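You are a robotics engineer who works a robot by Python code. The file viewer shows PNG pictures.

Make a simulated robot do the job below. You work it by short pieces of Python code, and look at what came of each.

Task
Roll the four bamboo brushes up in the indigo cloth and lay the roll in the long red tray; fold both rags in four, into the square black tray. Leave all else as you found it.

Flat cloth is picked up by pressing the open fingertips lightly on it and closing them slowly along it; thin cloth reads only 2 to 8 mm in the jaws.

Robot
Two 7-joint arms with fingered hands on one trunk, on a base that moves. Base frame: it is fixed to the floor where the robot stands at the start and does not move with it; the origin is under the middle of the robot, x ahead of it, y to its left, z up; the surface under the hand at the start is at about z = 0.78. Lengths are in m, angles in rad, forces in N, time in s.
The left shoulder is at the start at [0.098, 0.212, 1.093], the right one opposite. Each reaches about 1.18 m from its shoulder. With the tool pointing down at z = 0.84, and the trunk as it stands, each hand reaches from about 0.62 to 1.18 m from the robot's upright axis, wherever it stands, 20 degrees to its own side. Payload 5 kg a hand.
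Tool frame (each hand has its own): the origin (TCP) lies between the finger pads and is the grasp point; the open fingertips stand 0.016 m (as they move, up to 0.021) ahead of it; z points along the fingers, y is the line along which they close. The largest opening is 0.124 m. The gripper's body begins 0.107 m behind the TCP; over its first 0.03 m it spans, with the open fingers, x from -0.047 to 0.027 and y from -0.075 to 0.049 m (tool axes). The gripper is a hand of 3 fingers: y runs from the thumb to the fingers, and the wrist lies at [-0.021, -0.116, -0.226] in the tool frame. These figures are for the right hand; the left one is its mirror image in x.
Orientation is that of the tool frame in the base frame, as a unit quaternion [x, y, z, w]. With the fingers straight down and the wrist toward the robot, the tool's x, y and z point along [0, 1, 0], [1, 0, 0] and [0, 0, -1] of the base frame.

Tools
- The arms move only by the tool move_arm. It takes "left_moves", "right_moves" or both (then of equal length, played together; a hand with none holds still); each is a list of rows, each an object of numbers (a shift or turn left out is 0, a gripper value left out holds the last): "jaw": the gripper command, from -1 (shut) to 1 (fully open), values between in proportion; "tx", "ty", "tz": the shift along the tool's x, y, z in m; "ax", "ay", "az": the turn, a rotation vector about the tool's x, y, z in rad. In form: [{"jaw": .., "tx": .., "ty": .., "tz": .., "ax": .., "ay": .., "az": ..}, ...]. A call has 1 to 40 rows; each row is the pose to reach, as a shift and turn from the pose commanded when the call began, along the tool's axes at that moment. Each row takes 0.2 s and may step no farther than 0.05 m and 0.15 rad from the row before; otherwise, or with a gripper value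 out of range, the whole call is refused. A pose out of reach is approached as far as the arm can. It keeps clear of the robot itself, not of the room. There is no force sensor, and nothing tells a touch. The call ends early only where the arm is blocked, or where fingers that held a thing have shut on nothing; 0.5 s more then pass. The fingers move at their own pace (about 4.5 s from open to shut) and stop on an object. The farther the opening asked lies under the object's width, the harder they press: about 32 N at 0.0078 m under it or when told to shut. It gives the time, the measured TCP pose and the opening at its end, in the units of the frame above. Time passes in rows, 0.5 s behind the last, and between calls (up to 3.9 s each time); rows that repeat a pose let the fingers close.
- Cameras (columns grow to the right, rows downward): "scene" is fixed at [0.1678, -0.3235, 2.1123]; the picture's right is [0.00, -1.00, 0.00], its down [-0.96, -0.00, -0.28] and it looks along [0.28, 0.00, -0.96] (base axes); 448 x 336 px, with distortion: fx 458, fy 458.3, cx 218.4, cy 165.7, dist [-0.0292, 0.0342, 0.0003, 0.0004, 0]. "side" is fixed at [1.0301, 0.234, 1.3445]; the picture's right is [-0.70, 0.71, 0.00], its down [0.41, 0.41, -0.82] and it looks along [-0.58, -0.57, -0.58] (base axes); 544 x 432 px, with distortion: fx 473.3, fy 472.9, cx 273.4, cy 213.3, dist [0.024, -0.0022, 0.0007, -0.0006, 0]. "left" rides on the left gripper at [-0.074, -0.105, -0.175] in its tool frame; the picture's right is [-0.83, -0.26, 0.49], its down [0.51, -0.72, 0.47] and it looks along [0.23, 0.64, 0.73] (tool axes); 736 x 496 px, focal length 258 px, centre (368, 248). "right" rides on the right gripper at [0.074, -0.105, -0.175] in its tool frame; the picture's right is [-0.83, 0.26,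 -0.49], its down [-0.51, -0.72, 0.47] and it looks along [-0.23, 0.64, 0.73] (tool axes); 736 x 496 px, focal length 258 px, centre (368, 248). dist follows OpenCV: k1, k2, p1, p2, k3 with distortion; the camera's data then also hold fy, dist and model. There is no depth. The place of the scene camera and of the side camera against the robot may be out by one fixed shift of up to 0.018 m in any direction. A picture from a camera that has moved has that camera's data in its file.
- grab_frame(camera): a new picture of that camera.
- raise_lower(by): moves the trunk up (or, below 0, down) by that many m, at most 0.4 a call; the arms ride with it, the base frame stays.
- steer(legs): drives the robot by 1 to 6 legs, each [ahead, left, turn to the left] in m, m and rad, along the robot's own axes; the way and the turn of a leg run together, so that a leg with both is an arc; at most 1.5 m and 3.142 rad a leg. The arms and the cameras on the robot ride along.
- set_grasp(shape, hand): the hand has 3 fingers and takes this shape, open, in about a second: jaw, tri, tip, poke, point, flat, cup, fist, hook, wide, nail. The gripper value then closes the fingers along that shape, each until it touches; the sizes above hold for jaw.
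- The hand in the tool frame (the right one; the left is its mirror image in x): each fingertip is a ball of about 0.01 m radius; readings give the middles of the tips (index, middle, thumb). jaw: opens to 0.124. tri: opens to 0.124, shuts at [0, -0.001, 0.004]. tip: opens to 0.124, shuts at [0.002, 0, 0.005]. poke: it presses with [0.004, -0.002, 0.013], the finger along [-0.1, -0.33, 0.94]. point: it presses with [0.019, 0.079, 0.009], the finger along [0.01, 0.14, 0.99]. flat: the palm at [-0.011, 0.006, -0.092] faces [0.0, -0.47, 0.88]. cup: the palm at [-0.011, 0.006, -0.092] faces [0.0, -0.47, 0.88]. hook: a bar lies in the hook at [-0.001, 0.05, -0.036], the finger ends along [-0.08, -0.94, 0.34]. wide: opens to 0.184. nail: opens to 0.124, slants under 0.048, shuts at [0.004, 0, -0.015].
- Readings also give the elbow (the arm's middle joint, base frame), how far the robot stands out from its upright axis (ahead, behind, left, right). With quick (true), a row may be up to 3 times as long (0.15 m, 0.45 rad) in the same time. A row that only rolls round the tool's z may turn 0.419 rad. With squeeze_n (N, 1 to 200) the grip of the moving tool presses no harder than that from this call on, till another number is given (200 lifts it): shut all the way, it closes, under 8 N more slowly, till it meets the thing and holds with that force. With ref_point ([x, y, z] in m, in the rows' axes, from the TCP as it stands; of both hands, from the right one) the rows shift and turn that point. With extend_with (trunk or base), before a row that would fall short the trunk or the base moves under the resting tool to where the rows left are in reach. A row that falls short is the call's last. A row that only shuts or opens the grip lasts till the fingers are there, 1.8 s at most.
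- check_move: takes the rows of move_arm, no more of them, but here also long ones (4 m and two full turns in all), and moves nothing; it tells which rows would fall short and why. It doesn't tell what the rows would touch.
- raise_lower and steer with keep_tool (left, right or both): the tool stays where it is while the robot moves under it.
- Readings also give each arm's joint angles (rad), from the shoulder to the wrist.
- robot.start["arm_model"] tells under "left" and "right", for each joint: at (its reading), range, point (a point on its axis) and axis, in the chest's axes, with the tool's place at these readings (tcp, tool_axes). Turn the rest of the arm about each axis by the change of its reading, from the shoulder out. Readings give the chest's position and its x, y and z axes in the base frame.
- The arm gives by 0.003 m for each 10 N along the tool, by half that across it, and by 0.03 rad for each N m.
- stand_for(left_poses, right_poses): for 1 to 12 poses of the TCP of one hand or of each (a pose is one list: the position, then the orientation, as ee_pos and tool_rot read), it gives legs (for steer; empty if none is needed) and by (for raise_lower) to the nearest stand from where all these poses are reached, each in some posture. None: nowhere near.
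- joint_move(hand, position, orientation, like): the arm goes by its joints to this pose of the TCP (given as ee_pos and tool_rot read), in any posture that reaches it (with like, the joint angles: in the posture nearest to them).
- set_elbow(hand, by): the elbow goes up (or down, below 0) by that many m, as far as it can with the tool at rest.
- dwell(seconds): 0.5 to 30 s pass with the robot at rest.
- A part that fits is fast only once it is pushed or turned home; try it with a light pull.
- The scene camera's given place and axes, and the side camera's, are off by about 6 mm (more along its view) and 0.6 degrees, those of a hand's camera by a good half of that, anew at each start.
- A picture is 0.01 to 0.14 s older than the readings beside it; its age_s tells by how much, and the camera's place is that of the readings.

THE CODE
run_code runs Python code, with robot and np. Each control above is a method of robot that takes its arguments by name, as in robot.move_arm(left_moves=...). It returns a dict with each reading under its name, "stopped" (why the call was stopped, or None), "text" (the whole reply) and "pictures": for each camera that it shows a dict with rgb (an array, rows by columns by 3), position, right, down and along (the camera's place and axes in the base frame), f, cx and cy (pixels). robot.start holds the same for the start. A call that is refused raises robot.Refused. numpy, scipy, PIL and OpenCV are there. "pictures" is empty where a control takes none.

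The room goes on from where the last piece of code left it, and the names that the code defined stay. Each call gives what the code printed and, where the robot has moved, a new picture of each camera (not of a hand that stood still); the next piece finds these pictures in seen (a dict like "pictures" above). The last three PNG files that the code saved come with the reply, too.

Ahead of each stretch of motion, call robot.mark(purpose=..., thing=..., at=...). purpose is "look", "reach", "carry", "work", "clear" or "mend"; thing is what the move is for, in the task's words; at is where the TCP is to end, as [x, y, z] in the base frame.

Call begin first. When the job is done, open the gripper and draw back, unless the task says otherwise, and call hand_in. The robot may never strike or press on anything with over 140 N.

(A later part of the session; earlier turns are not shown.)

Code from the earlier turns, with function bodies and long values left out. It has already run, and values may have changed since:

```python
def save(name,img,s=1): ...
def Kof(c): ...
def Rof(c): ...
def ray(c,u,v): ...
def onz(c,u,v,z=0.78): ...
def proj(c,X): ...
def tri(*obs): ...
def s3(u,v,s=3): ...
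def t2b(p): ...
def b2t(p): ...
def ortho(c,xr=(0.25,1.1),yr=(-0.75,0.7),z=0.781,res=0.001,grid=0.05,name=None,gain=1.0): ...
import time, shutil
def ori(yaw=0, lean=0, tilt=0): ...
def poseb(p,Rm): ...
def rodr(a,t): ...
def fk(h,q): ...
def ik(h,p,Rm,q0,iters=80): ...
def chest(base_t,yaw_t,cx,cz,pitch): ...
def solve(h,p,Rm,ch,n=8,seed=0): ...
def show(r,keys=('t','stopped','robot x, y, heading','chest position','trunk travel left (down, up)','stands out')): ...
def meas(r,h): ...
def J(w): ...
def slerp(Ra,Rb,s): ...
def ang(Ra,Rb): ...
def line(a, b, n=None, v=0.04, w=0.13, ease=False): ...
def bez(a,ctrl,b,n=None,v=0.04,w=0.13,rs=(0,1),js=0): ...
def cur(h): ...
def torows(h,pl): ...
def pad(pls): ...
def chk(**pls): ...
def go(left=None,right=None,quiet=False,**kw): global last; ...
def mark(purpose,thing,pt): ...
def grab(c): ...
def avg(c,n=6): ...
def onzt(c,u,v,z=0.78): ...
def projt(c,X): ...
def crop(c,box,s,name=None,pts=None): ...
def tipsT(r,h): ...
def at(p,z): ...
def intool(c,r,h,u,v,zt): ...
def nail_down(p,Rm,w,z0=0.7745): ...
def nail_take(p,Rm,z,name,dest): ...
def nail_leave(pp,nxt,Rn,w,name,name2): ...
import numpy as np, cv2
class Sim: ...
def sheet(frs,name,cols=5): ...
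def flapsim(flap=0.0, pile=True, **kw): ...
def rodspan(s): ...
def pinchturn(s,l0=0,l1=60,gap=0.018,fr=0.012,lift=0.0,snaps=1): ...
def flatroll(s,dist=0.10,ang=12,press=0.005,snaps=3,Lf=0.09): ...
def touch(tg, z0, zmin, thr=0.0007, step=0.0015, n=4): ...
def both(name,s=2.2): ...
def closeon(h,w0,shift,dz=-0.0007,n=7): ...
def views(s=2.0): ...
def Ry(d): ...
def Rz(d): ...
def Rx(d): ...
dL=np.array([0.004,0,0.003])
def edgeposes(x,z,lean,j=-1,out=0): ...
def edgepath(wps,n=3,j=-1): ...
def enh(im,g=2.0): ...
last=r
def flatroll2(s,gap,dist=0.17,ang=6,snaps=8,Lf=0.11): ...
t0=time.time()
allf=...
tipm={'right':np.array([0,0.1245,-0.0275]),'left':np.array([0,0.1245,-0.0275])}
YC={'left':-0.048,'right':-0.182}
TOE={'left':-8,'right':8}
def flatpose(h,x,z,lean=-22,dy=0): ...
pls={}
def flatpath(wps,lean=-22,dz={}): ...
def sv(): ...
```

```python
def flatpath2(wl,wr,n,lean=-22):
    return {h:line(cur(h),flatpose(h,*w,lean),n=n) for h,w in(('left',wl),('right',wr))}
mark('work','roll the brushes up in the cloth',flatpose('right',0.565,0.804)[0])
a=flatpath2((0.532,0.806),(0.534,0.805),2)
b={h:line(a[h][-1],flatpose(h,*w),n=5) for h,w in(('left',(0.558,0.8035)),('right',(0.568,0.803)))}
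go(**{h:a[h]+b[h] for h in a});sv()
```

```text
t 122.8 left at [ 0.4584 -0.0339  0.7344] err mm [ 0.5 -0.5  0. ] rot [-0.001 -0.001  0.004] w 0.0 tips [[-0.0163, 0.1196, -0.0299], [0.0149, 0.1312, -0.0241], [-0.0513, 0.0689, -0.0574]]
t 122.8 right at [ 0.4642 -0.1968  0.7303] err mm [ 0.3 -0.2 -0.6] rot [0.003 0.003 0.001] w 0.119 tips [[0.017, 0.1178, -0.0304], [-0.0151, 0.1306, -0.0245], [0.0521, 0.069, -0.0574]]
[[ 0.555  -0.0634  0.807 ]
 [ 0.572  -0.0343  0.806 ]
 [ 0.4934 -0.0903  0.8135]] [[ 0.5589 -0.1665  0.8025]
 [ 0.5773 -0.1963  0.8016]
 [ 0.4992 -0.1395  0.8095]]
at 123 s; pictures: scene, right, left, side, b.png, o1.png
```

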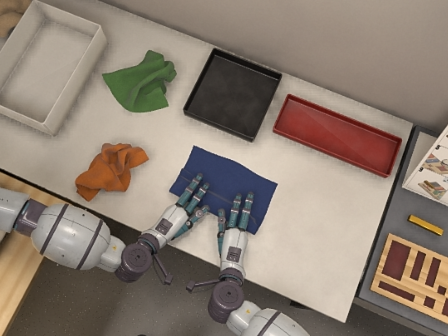

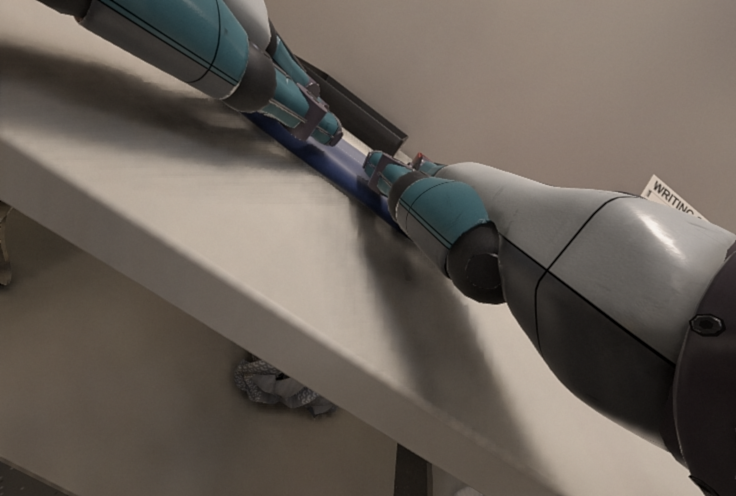

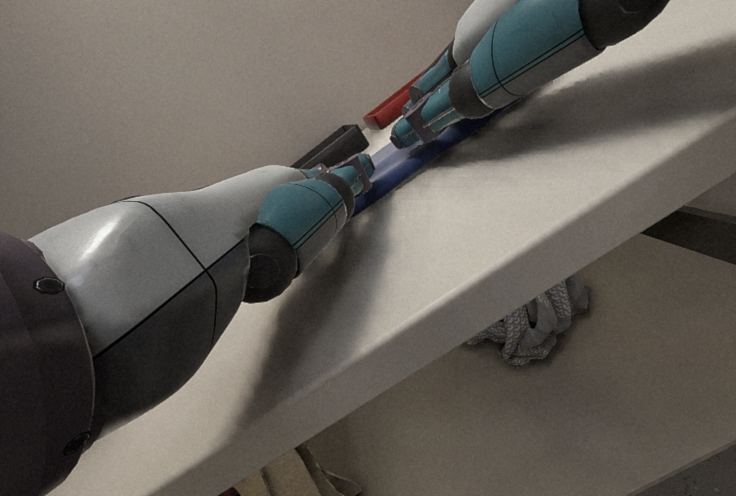

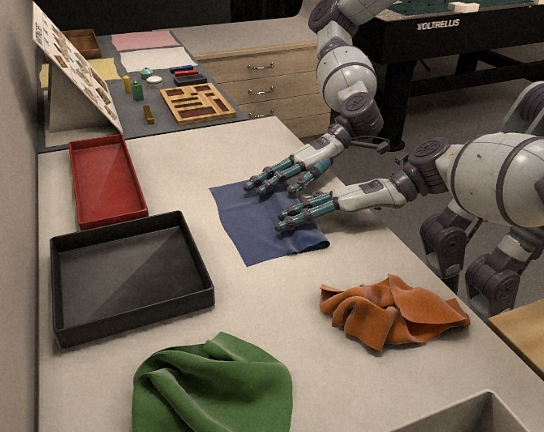

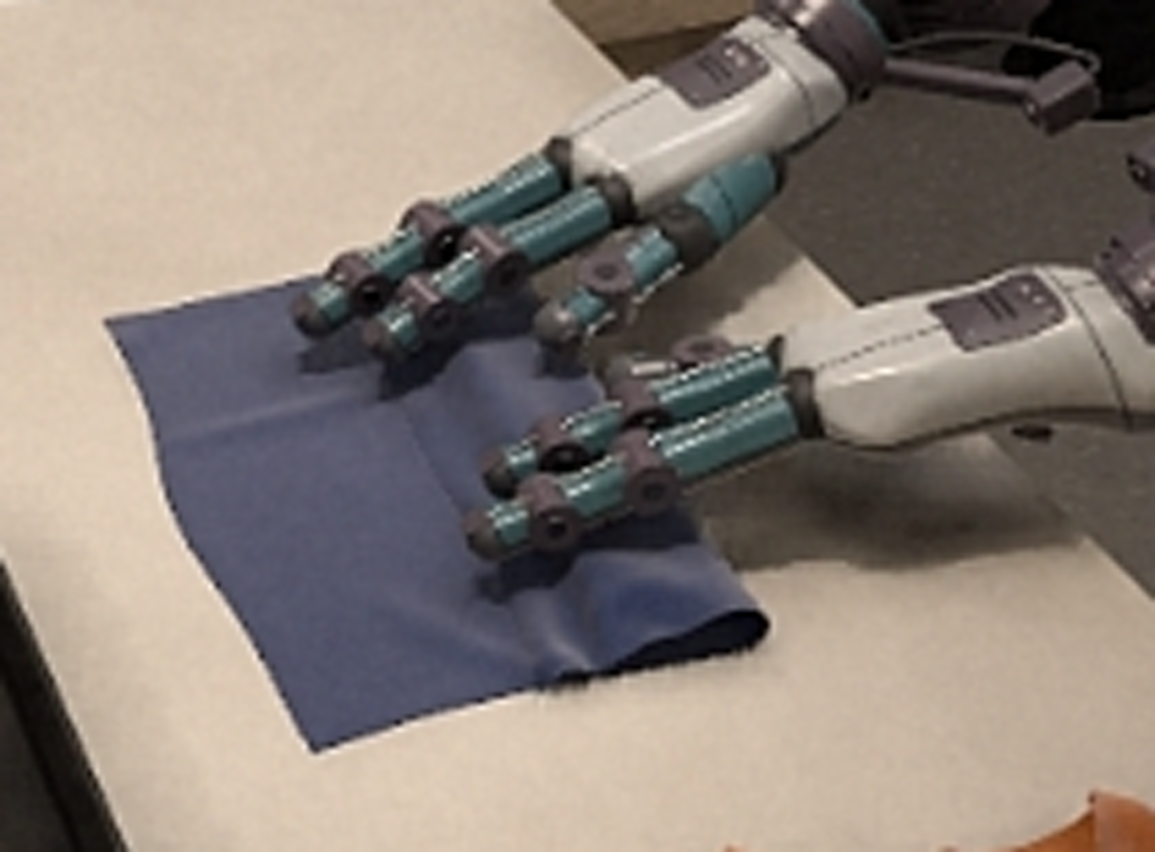

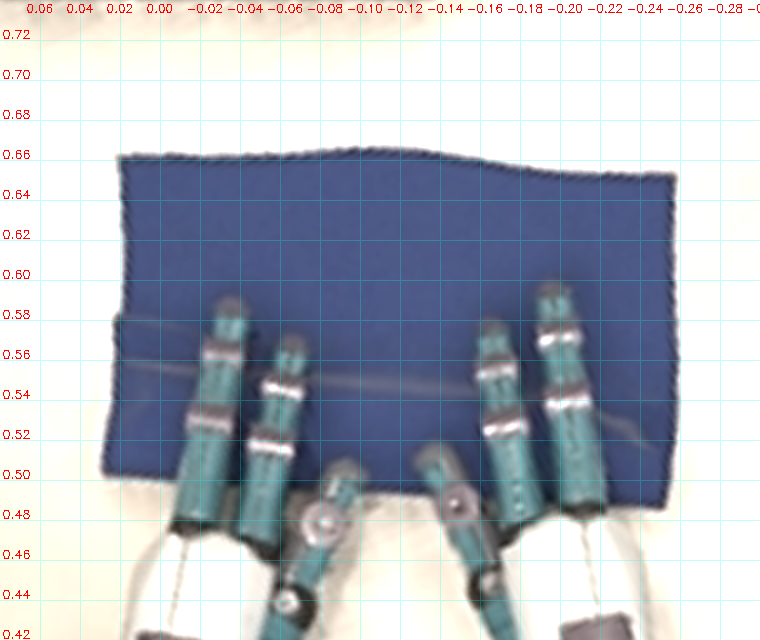

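```python
src=open('sim2d.py').read()
src=src.replace("fr=(np.r_[Jt,Jr],np.r_[-g*s.kc*mu,[0.004]*s.nr]);","Jb=s.jb(x0)*s.h;fr=(np.r_[Jt,Jr,Jb],np.r_[-g*s.kc*mu,[0.004]*s.nr,[s.kb*s.kap]*(s.N-2)]);")
src=src.replace("    def step(s):","""    kap=30.
    def jb(s,x):
        N=s.N;E=np.diff(x[:2*N].reshape(N,2),axis=0);l2=(E*E).sum(1);Nn=np.c_[-E[:,1],E[:,0]]/l2[:,None];Ja=np.zeros((N-1,s.n));i=np.arange(N-1)
        for c in(0,1): Ja[i,2*i+c]=-Nn[:,c];Ja[i,2*i+2+c]=Nn[:,c]
        return np.diff(Ja,axis=0)
    def step(s):""")
open('sim2d.py','w').write(src);exec(src,globals())
def fl(s,wps,ang=6,Lf=0.12,v=0.06,snaps=1,tele=True):
    u=np.array([-np.cos(np.radians(ang)),np.sin(np.radians(ang))])*Lf
    f=lambda p:([p,(-0.2,0.2)],[u,u])
    wps=np.array(wps,float)
    if tele: s.x[s.iF:]=np.ravel(f(wps[0])[0]);s.fd=np.array([u,u]);s.con=s.contacts(s.x)
    for a,b in zip(wps[:-1],wps[1:]):
        s.run(lambda t:f(a+(b-a)*t),max(0.2,np.linalg.norm(b-a)/v),snaps if np.linalg.norm(b-a)<0.05 else 4*snaps)
def mk(Lb,mc,flap=0.034):
    s=flapsim(flap=flap,pile=False,Lb=Lb,mu_c=mc,mu_r=0.8,rc=0.0008);s.kf=300;s.kc=5000;s.ks=5000;return s
def fwd(s,d=0.16):
    b=rodspan(s)[1];fl(s,[(b+0.01,0.045),(b+0.01,0.019),(b+0.01+d,0.012),(b+0.01+d,0.045)])
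def back(s,d):
    b=rodspan(s)[1];fl(s,[(b+0.025,0.045),(b+0.025,0.017),(b+0.025-d,0.019),(b+0.025-d,0.045)],snaps=0)
t0=time.time();allf=[]
for Lb,mc in((0.007,0.5),(0.010,0.5),(0.010,0.9)):
    s=mk(Lb,mc);fwd(s);fa=s.frames[:1]+s.frames[2:6];print('A',Lb,mc,s.wind(),np.round(rodspan(s),3))
    s=mk(Lb,mc);back(s,0.05);fwd(s);fb=s.frames[1:6];print('B',s.wind(),np.round(rodspan(s),3))
    s=mk(Lb,mc);back(s,0.042);s.frames=[];pinchturn(s,l1=45);fc=s.frames[:5];s.frames=[];fwd(s);fc+=s.frames[:5];print('C',s.wind(),np.round(rodspan(s),3),round(time.time()-t0))
    allf+=fa+fb+fc
sheet(allf,'sim.png')
```

```text
A 0.007 0.5 [1.43, 1.4, 1.2, 1.08] [0.145 0.19 ]
B [1.53, 1.44, 1.61, 1.54] [0.125 0.158]
C [1.69, 1.62, 1.51, 1.55] [0.157 0.181] 14
A 0.01 0.5 [1.02, 1.04, 1.03, 1.01] [0.146 0.181]
B [1.05, 1.03, 1.01, 1.01] [0.11  0.147]
C [1.01, 1.01, 1.0, 1.0] [0.146 0.187] 27
A 0.01 0.9 [1.45, 1.46, 1.35, 1.42] [0.153 0.187]
B [1.47, 1.47, 1.39, 1.46] [0.12  0.154]
C [1.44, 1.36, 1.33, 1.44] [0.145 0.173] 40
at 123 s; pictures: sim.png
```

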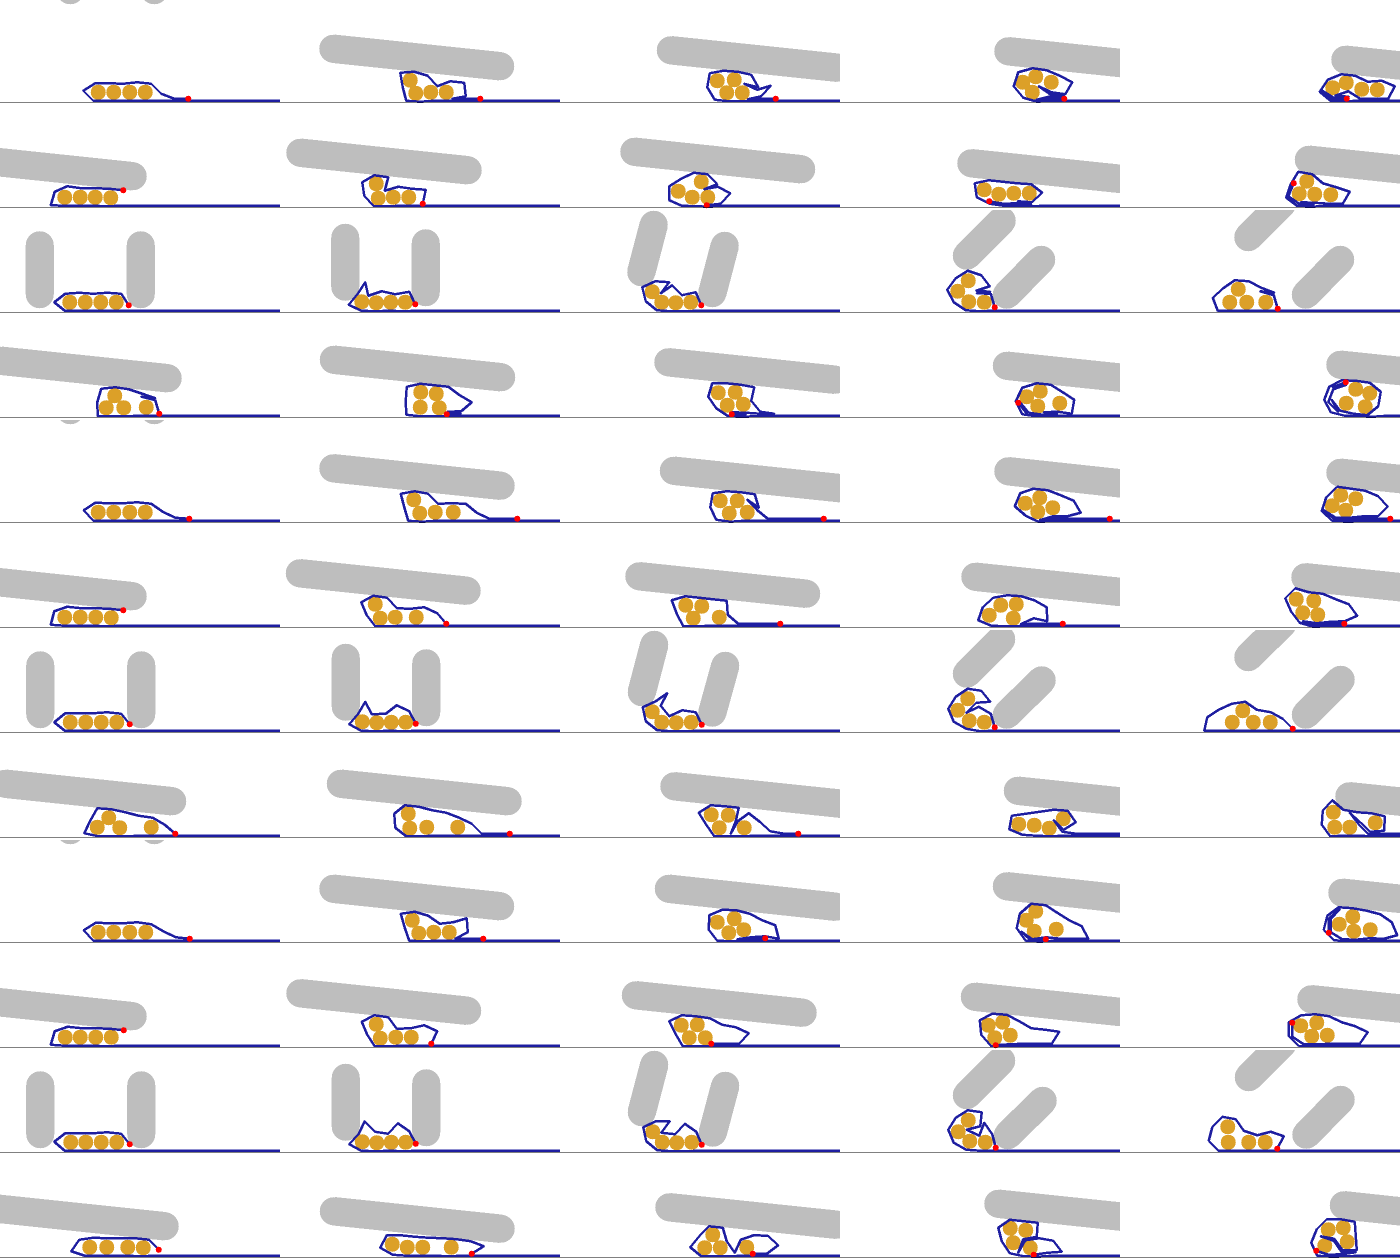

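```python
mark('work','square the bundle and shorten the flap',flatpose('right',0.55,0.798)[0])
a=flatpath2((0.558,0.798),(0.568,0.7975),2)
b={h:line(a[h][-1],flatpose(h,*w),n=6) for h,w in(('left',(0.528,0.799)),('right',(0.555,0.798)))}
go(**{h:a[h]+b[h] for h in a});sv()
```

```text
t 124.8 left at [ 0.4286 -0.0332  0.7296] err mm [ 0.7  0.2 -0.3] rot [-0.002 -0.002  0.002] w 0.0 tips [[-0.0163, 0.1196, -0.0299], [0.0149, 0.1312, -0.0241], [-0.0513, 0.0689, -0.0574]]
t 124.8 right at [ 0.451  -0.1968  0.7261] err mm [ 0.1 -0.2  0.2] rot [ 0.003  0.001 -0.002] w 0.119 tips [[0.017, 0.1178, -0.0304], [-0.0151, 0.1306, -0.0245], [0.0521, 0.069, -0.0574]]
[[ 0.5249 -0.0629  0.8024]
 [ 0.542  -0.0337  0.8014]
 [ 0.4633 -0.0897  0.8088]] [[ 0.5457 -0.1668  0.7984]
 [ 0.564  -0.1966  0.7976]
 [ 0.486  -0.1396  0.8053]]
at 125 s; pictures: scene, right, left, side, b.png, o1.png
```

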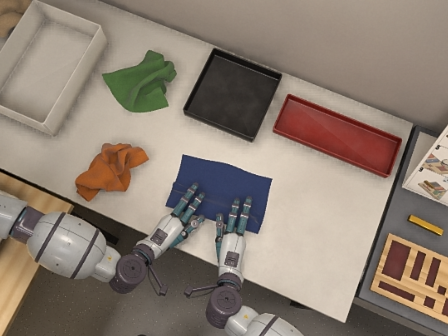

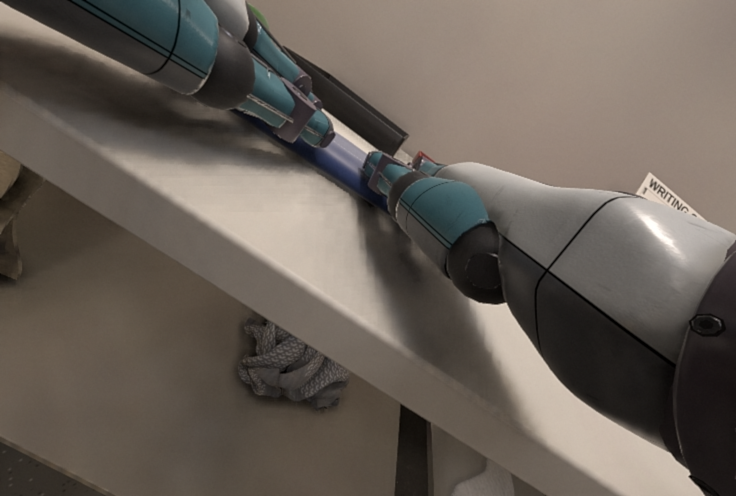

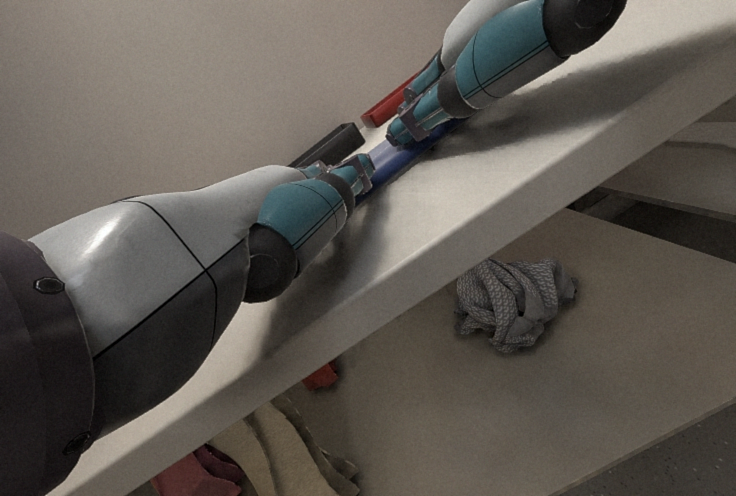

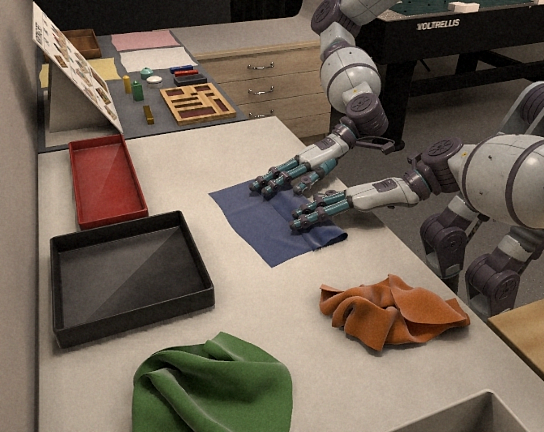

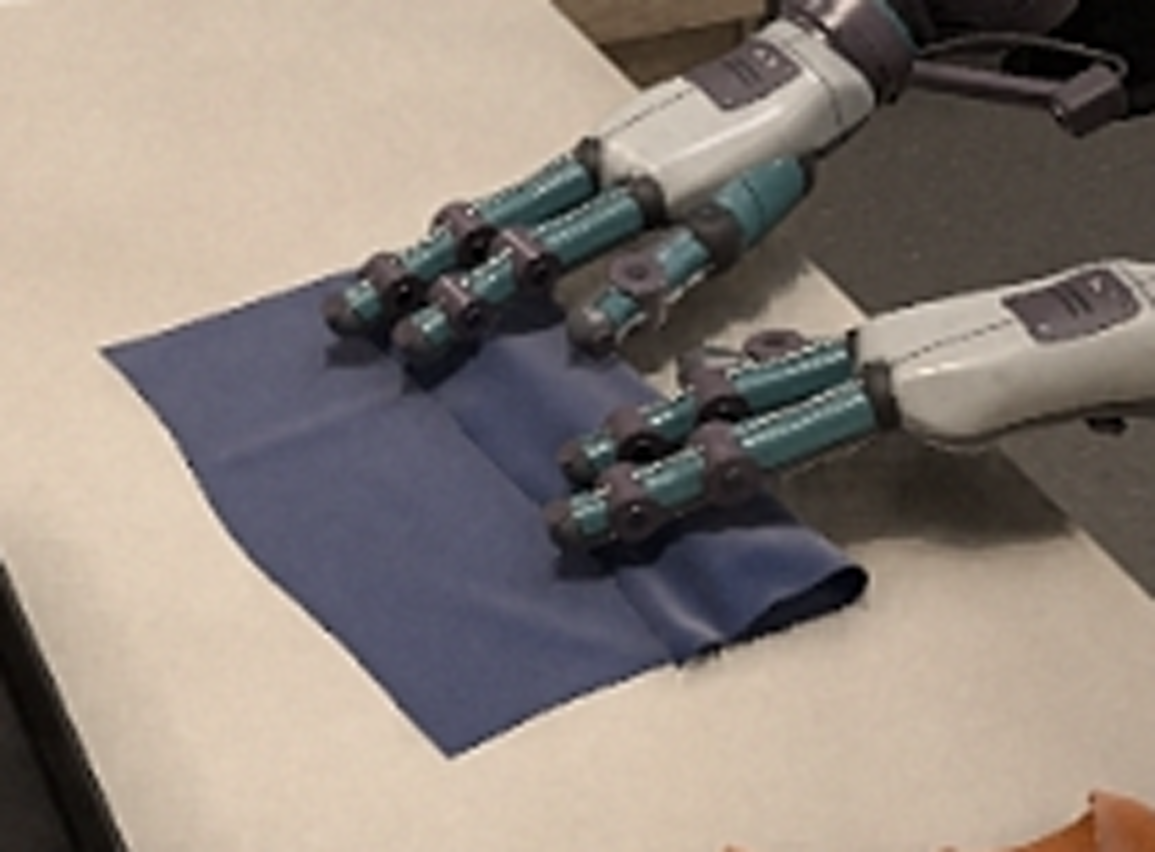

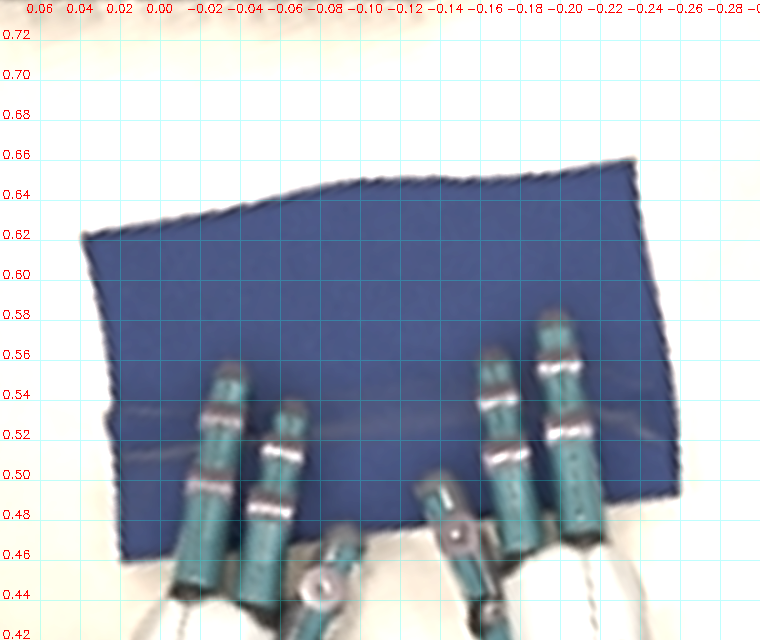

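```python
FO=np.array([0.4715,-0.1145,0]);PSI=7.3;LAT={'left':0.067,'right':-0.067};DZ={'left':0.0,'right':0.0}
def fp(h,u,z,lean=-23.5):
    Rm=ori(TOE[h]+PSI,lean);p=FO+Rz(PSI)@np.array([u,LAT[h],z+DZ[h]])
    return (p+(dL if h=='left' else 0)-Rm@tipm[h],Rm,1.0)
def fpath(wps):
    pls={}
    for h in LAT:
        pl=[cur(h)]
        for w in wps: pl+=line(pl[-1],fp(h,w[0],w[1],*w[3:]),n=w[2])
        pls[h]=pl[1:]
    return pls
def defl():
    n=np.array([0,0.47,-0.88])
    for h in LAT: print(h,'finger deflection mm',((np.array(last[h+'_fingertips'])@n-0.0828)*1000).round(1))
mark('work','square the bundle and shorten the flap',fp('right',0.075,0.7935)[0])
pls=fpath([(0.072,0.808,2),(0.075,0.803,2),(0.075,0.7935,3)]);chk(**pls)
go(**pls);defl();sv()
```

```text
CHECK every row is in reach
left fingertips at the last pose, as now bent (base frame): [[0.469, -0.265, 0.796], [0.494, -0.242, 0.796], [0.402, -0.273, 0.802]]
right fingertips at the last pose, as now bent (base frame): [[0.435, -0.362, 0.794], [0.445, -0.396, 0.792], [0.385, -0.319, 0.799]]
t 127.0 left at [ 0.4383 -0.0375  0.723 ] err mm [ 0.1 -0.3  1.4] rot [-0.007 -0.007 -0.002] w 0.119 tips [[-0.0158, 0.1173, -0.0312], [0.0149, 0.1312, -0.0241], [-0.0512, 0.0702, -0.059]]
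t 127.0 right at [ 0.4554 -0.1991  0.7199] err mm [ 0.5 -0.4  1.3] rot [ 0.003 -0.003 -0.001] w 0.119 tips [[0.017, 0.1178, -0.0304], [-0.0151, 0.1306, -0.0245], [0.0519, 0.0702, -0.0598]]
left finger deflection mm [-0.2  0.1  2.1]
right finger deflection mm [-0.7  0.1  2.8]
[[ 0.5327 -0.0541  0.7992]
 [ 0.5487 -0.0236  0.7981]
 [ 0.4779 -0.0887  0.8058]] [[ 0.5432 -0.1577  0.7952]
 [ 0.5652 -0.185   0.7948]
 [ 0.4806 -0.1386  0.803 ]]
at 129 s; pictures: scene, right, left, side, b.png, o1.png
```

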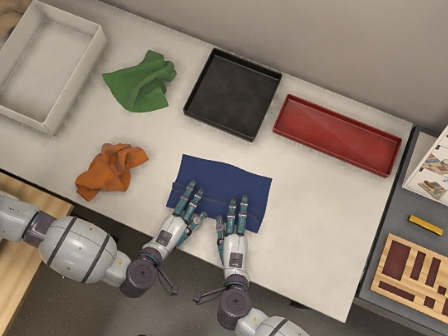

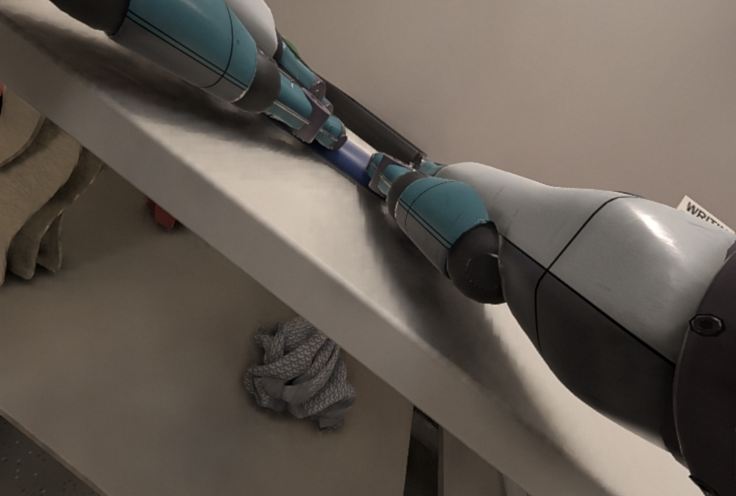

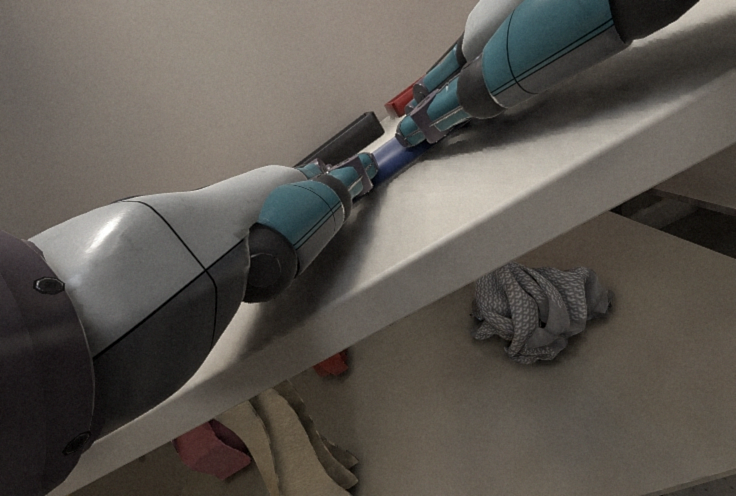

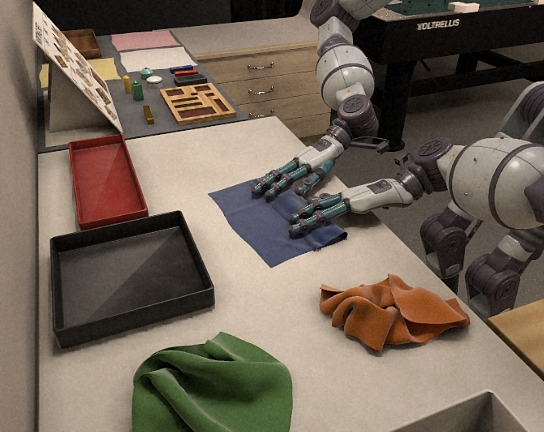

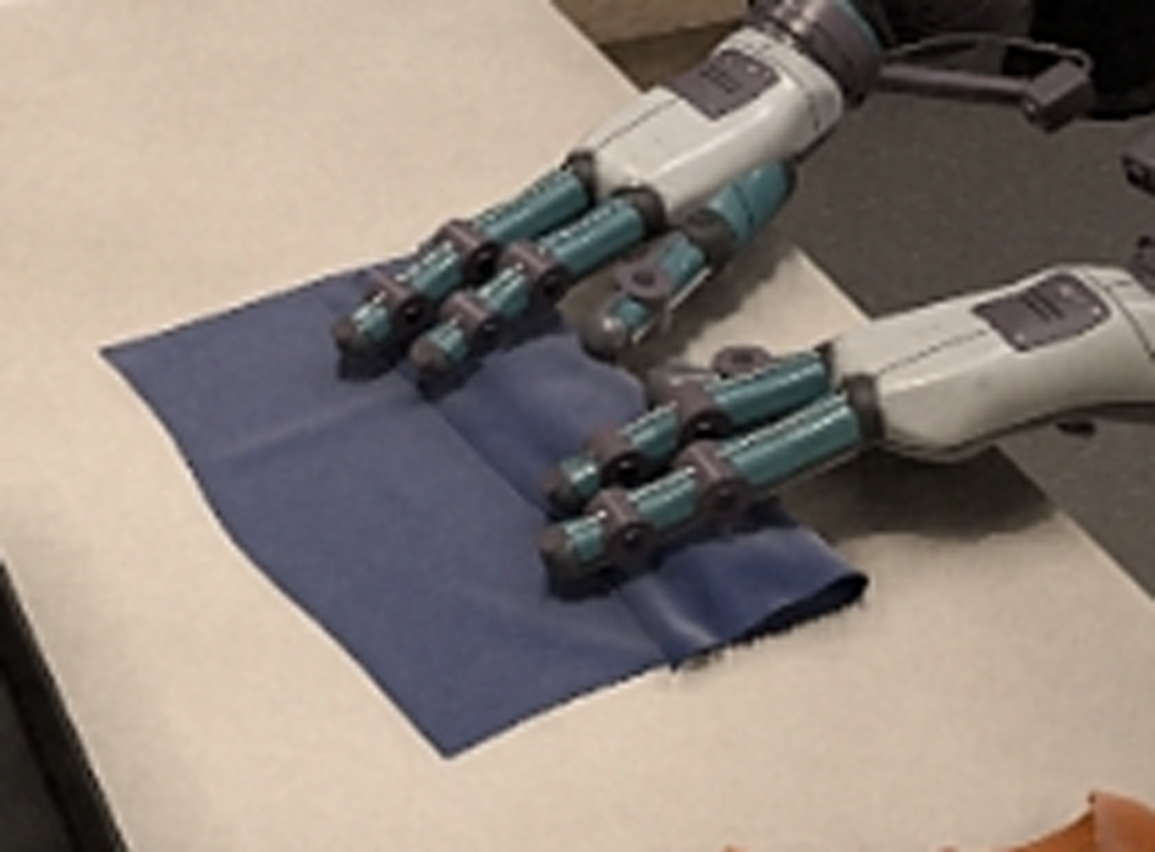

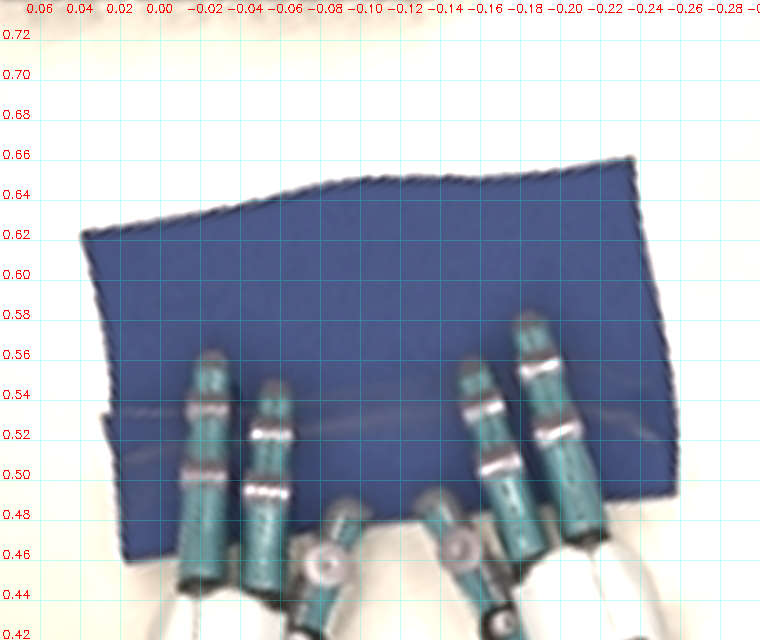

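```python
go(**fpath([(0.055,0.7955,5)]));defl();sv()
```

```text
t 134.6 left at [ 0.4194 -0.0404  0.7247] err mm [ 1.  -0.6  1.1] rot [-0.002 -0.006  0.001] w 0.119 tips [[-0.0157, 0.1163, -0.0298], [0.0149, 0.1312, -0.0241], [-0.0518, 0.0692, -0.058]]
t 134.6 right at [ 0.4359 -0.2019  0.7213] err mm [ 0.9 -0.7  0.7] rot [ 0.001 -0.004 -0.003] w 0.0 tips [[0.0159, 0.1191, -0.0303], [-0.0151, 0.1306, -0.0245], [0.0506, 0.0686, -0.0578]]
left finger deflection mm [-1.9  0.1  0.8]
right finger deflection mm [-0.2  0.1  0.3]
[[ 0.5135 -0.057   0.799 ]
 [ 0.5298 -0.0265  0.7997]
 [ 0.4587 -0.0924  0.8058]] [[ 0.5252 -0.1613  0.7969]
 [ 0.5457 -0.1878  0.7963]
 [ 0.4609 -0.1427  0.8018]]
at 136 s; pictures: scene, right, left, side, b.png, o1.png
```

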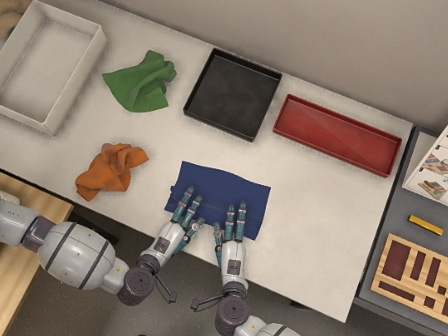

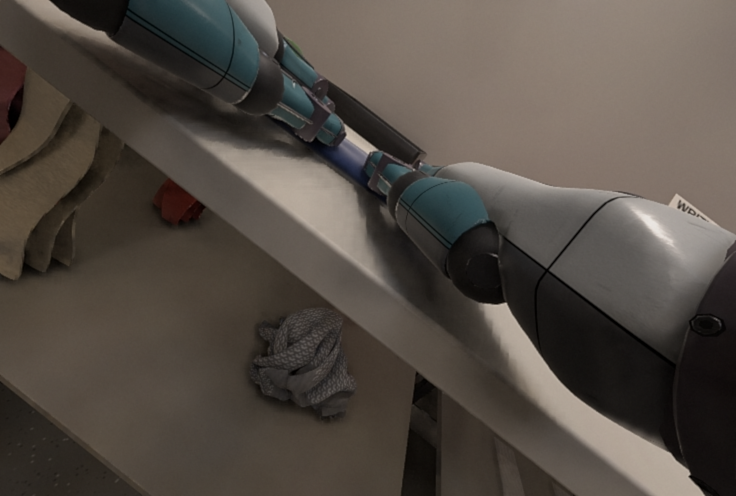

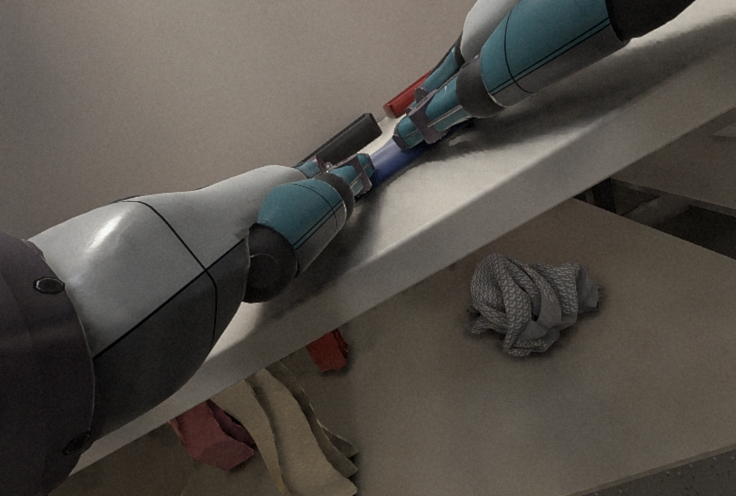

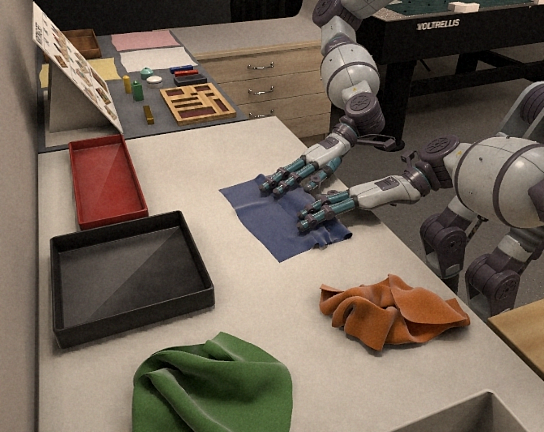

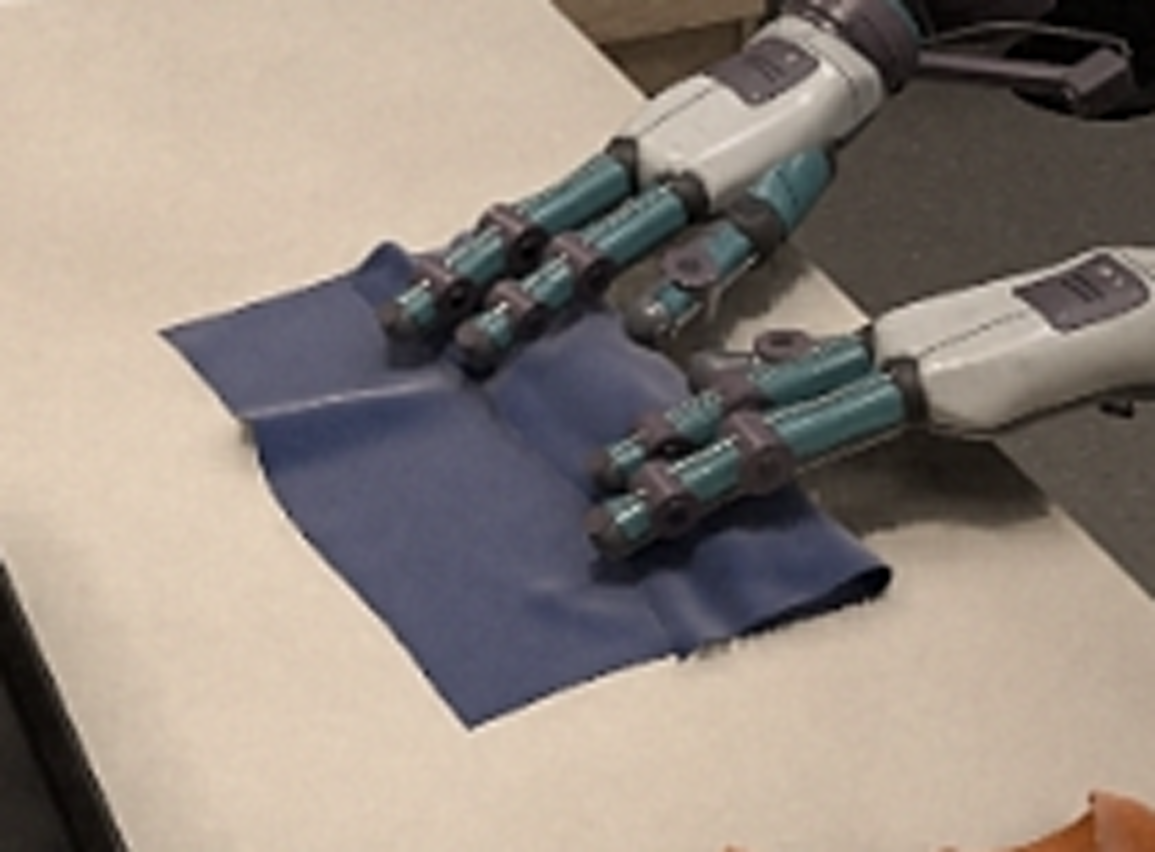

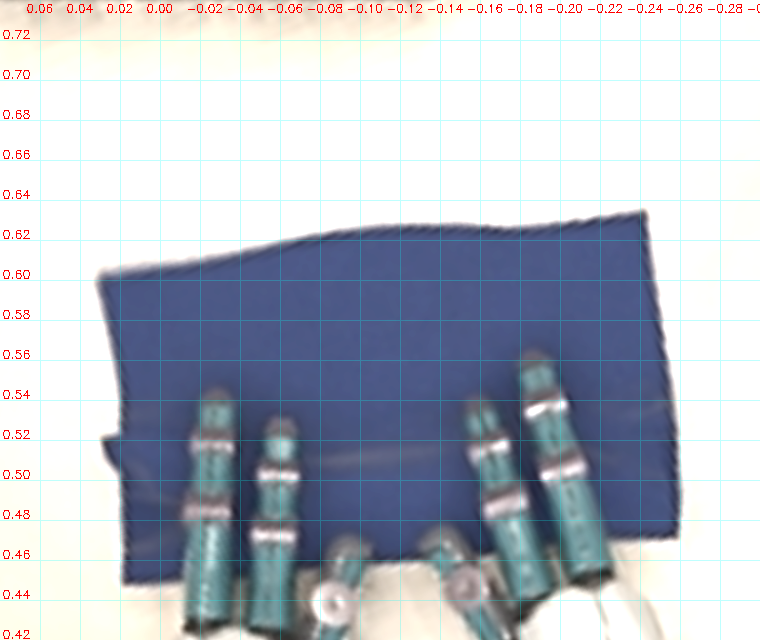

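```python
src=open('sim2d.py').read()
src+=r'''
class Sim2(Sim):
    slant=20.
    def hand(s,c,lean,d):
        a=np.radians(lean);y=np.array([np.cos(a),-np.sin(a)]);c=np.array(c);b=np.radians(s.slant)
        return [c-y*d/2,c+y*d/2],[np.array([np.sin(a-b),np.cos(a-b)])*0.04,np.array([np.sin(a+b),np.cos(a+b)])*0.04]
    def grip(s,x,z,lean,dmin,F,T=0.6,snaps=1,front=False):
        # force-limited closing; (x,z) is the middle, or the front tip if front
        a=s.hs.copy();st={'d':a[3]}
        if front: a[0]+=a[3]/2*np.cos(np.radians(a[2]));a[1]-=a[3]/2*np.sin(np.radians(a[2]))
        b=np.array([x,z,lean])
        def f(u):
            q=a[:3]+(b-a[:3])*u;y=np.array([np.cos(np.radians(q[2])),-np.sin(np.radians(q[2]))])
            e=(s.x[s.iF:]-s.ft).reshape(2,2);fo=0.5*s.kf*(e[1]-e[0])@y
            if dmin>st['d']: st['d']=min(dmin,st['d']+0.028*s.dt)
            else: st['d']=max(dmin,st['d']-np.clip((F-fo)/s.kf*0.5,-0.028*s.dt,0.028*s.dt))
            c=q[:2]-(y*st['d']/2 if front else 0);s.hs=np.r_[c,q[2],st['d']]
            return s.hand(c,q[2],st['d'])
        s.run(f,T,snaps)
def mk2(Lb,mc,flap=0.034,mr=0.9,mt=0.35,pile=False):
    s=flapsim(flap=flap,pile=pile,Lb=Lb,mu_c=mc,mu_r=mr,mu_t=mt,rc=0.0008);s.__class__=Sim2;s.kf=1500;s.kc=12000;s.ks=8000;return s
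'''
open('sim2d.py','w').write(src);exec(src,globals())
def strokeC(s,F=3,l1=55,lift=0.018,fwd=0.03,pre=25):
    a,b=rodspan(s);xa=a-0.017;xb=b+0.014;zb=0.0135;d=xb-xa
    s.tele((xa+xb)/2,0.045,0,d);s.mv((xa+xb)/2,zb,0,d,T=0.5,snaps=0)
    s.grip(b+0.010,zb,0,0.02,F,T=0.7,front=True)
    s.grip(b+0.010,zb,pre,0.02,F,T=0.9,front=True)
    s.grip(b+0.010,zb,pre,0.02,F,T=0.4,front=True)
    s.grip(b+0.015,zb+lift,l1,0.02,F,T=0.7,front=True)
    s.grip(b+0.015+fwd,zb+0.002,l1,0.02,F,T=0.7,front=True)
    s.grip(b+0.03+fwd,zb+0.002,l1,0.07,F,T=0.8,front=True)
    s.grip(b+0.06+fwd,0.05,l1,0.07,F,T=0.6,front=True,snaps=2)
    s.frames+=s.frames[-1:]
t0=time.time();allf=[]
for Lb,mc,mr in((0.007,0.5,0.9),(0.010,0.5,0.6),(0.010,0.9,0.9)):
  for pre in (0,25):
    s=mk2(Lb,mc,mr=mr);strokeC(s,pre=pre);allf+=s.frames[:10];print(Lb,mc,pre,s.wind(),np.round(rodspan(s),3),round(time.time()-t0))
sheet(allf,'sim.png')
```

```text
0.007 0.5 0 [1.01, 1.02, 1.01, 1.02] [0.073 0.112] 2
0.007 0.5 25 [1.43, 1.36, 1.03, 1.06] [0.103 0.152] 6
0.01 0.5 0 [1.01, 1.04, 1.01, 1.02] [0.081 0.119] 9
0.01 0.5 25 [1.12, 1.03, 1.01, 1.02] [0.104 0.15 ] 12
0.01 0.9 0 [1.01, 1.01, 1.01, 1.02] [0.069 0.115] 15
0.01 0.9 25 [1.0, 1.01, 1.01, 1.02] [0.062 0.113] 17
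at 136 s; pictures: sim.png
```

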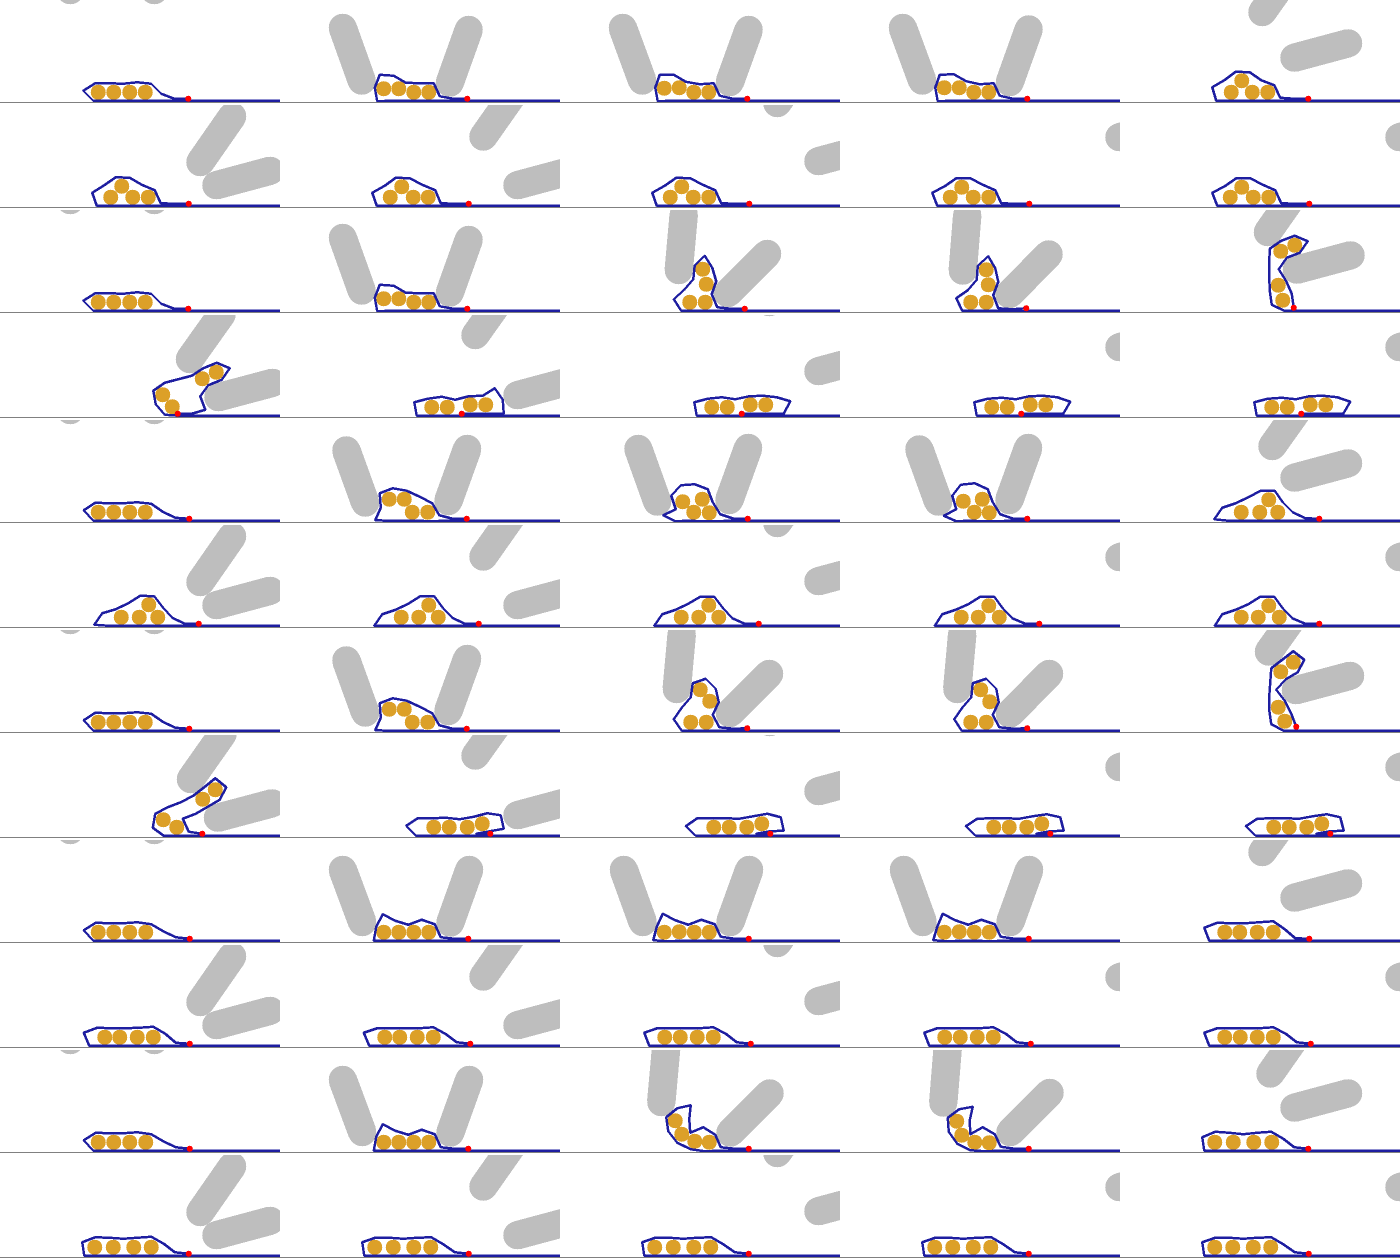

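```python
src=open('sim2d.py').read()
src+=r'''
class Sim3(Sim2):
    pin=None
    def EGH(s,x,xt,x0,fr,hess=True):
        en,G,H,con=Sim.EGH(s,x,xt,x0,fr)
        if s.pin is not None:
            i,p=s.pin;d=x[2*i:2*i+2]-p;en+=.5*500*d@d;G[2*i:2*i+2]+=500*d;H[2*i,2*i]+=500;H[2*i+1,2*i+1]+=500
        return en,G,H,con
    def drag(s,i,wps,v=0.08):
        a=s.x[2*i:2*i+2].copy()
        for b in wps:
            b=np.array(b,float)
            def f(u): s.pin=(i,a+(b-a)*u);return s.ft.copy(),s.fd
            s.run(f,max(0.2,np.linalg.norm(b-a)/v),1);a=b
    def free(s,T=0.4):
        s.pin=None;s.run(lambda u:(s.ft.copy(),s.fd),T,1)
    def draw(s,sc=1100,x0=-0.03,W=280,Hh=170): return Sim.draw(s,sc,x0,W,Hh)
'''
open('sim2d.py','w').write(src);exec(src,globals())
t0=time.time();allf=[]
for Lb,mc,mr in((0.007,0.5,0.9),(0.010,0.8,0.9)):
  for dl in (0.0,0.035):
    s=mk2(Lb,mc,mr=mr);s.__class__=Sim3;s.tele(-0.2,0.2,0,0.05);s.frames=[];a,b=rodspan(s);i=s.N-3;Lf=s.x[2*i]-b;c=b-dl
    wp=[(b+Lf*0.85,Lf*0.45),(b+0.03,Lf*0.93),(c,Lf+dl-0.004),(c-(Lf+dl)*0.5,(Lf+dl)*0.84),(c-(Lf+dl)*0.82,(Lf+dl)*0.48),(c-(Lf+dl)+0.012,0.03),(c-(Lf+dl)+0.018,0.012)]
    s.drag(i,wp);s.free();allf+=s.frames[1:3]+s.frames[4:5]+s.frames[6:8];print(Lb,mc,dl,s.wind(),np.round(rodspan(s),3),round(time.time()-t0))
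sheet(allf,'sim.png')
```

```text
0.007 0.5 0.0 [1.47, 1.42, 1.3, 1.13] [0.061 0.105] 2
0.007 0.5 0.035 [0.97, 0.98, 0.99, 0.99] [0.03  0.074] 4
0.01 0.8 0.0 [1.46, 1.41, 1.29, 1.14] [0.061 0.106] 6
0.01 0.8 0.035 [1.46, 1.44, 1.38, 1.16] [0.036 0.08 ] 8
at 136 s; pictures: sim.png
```

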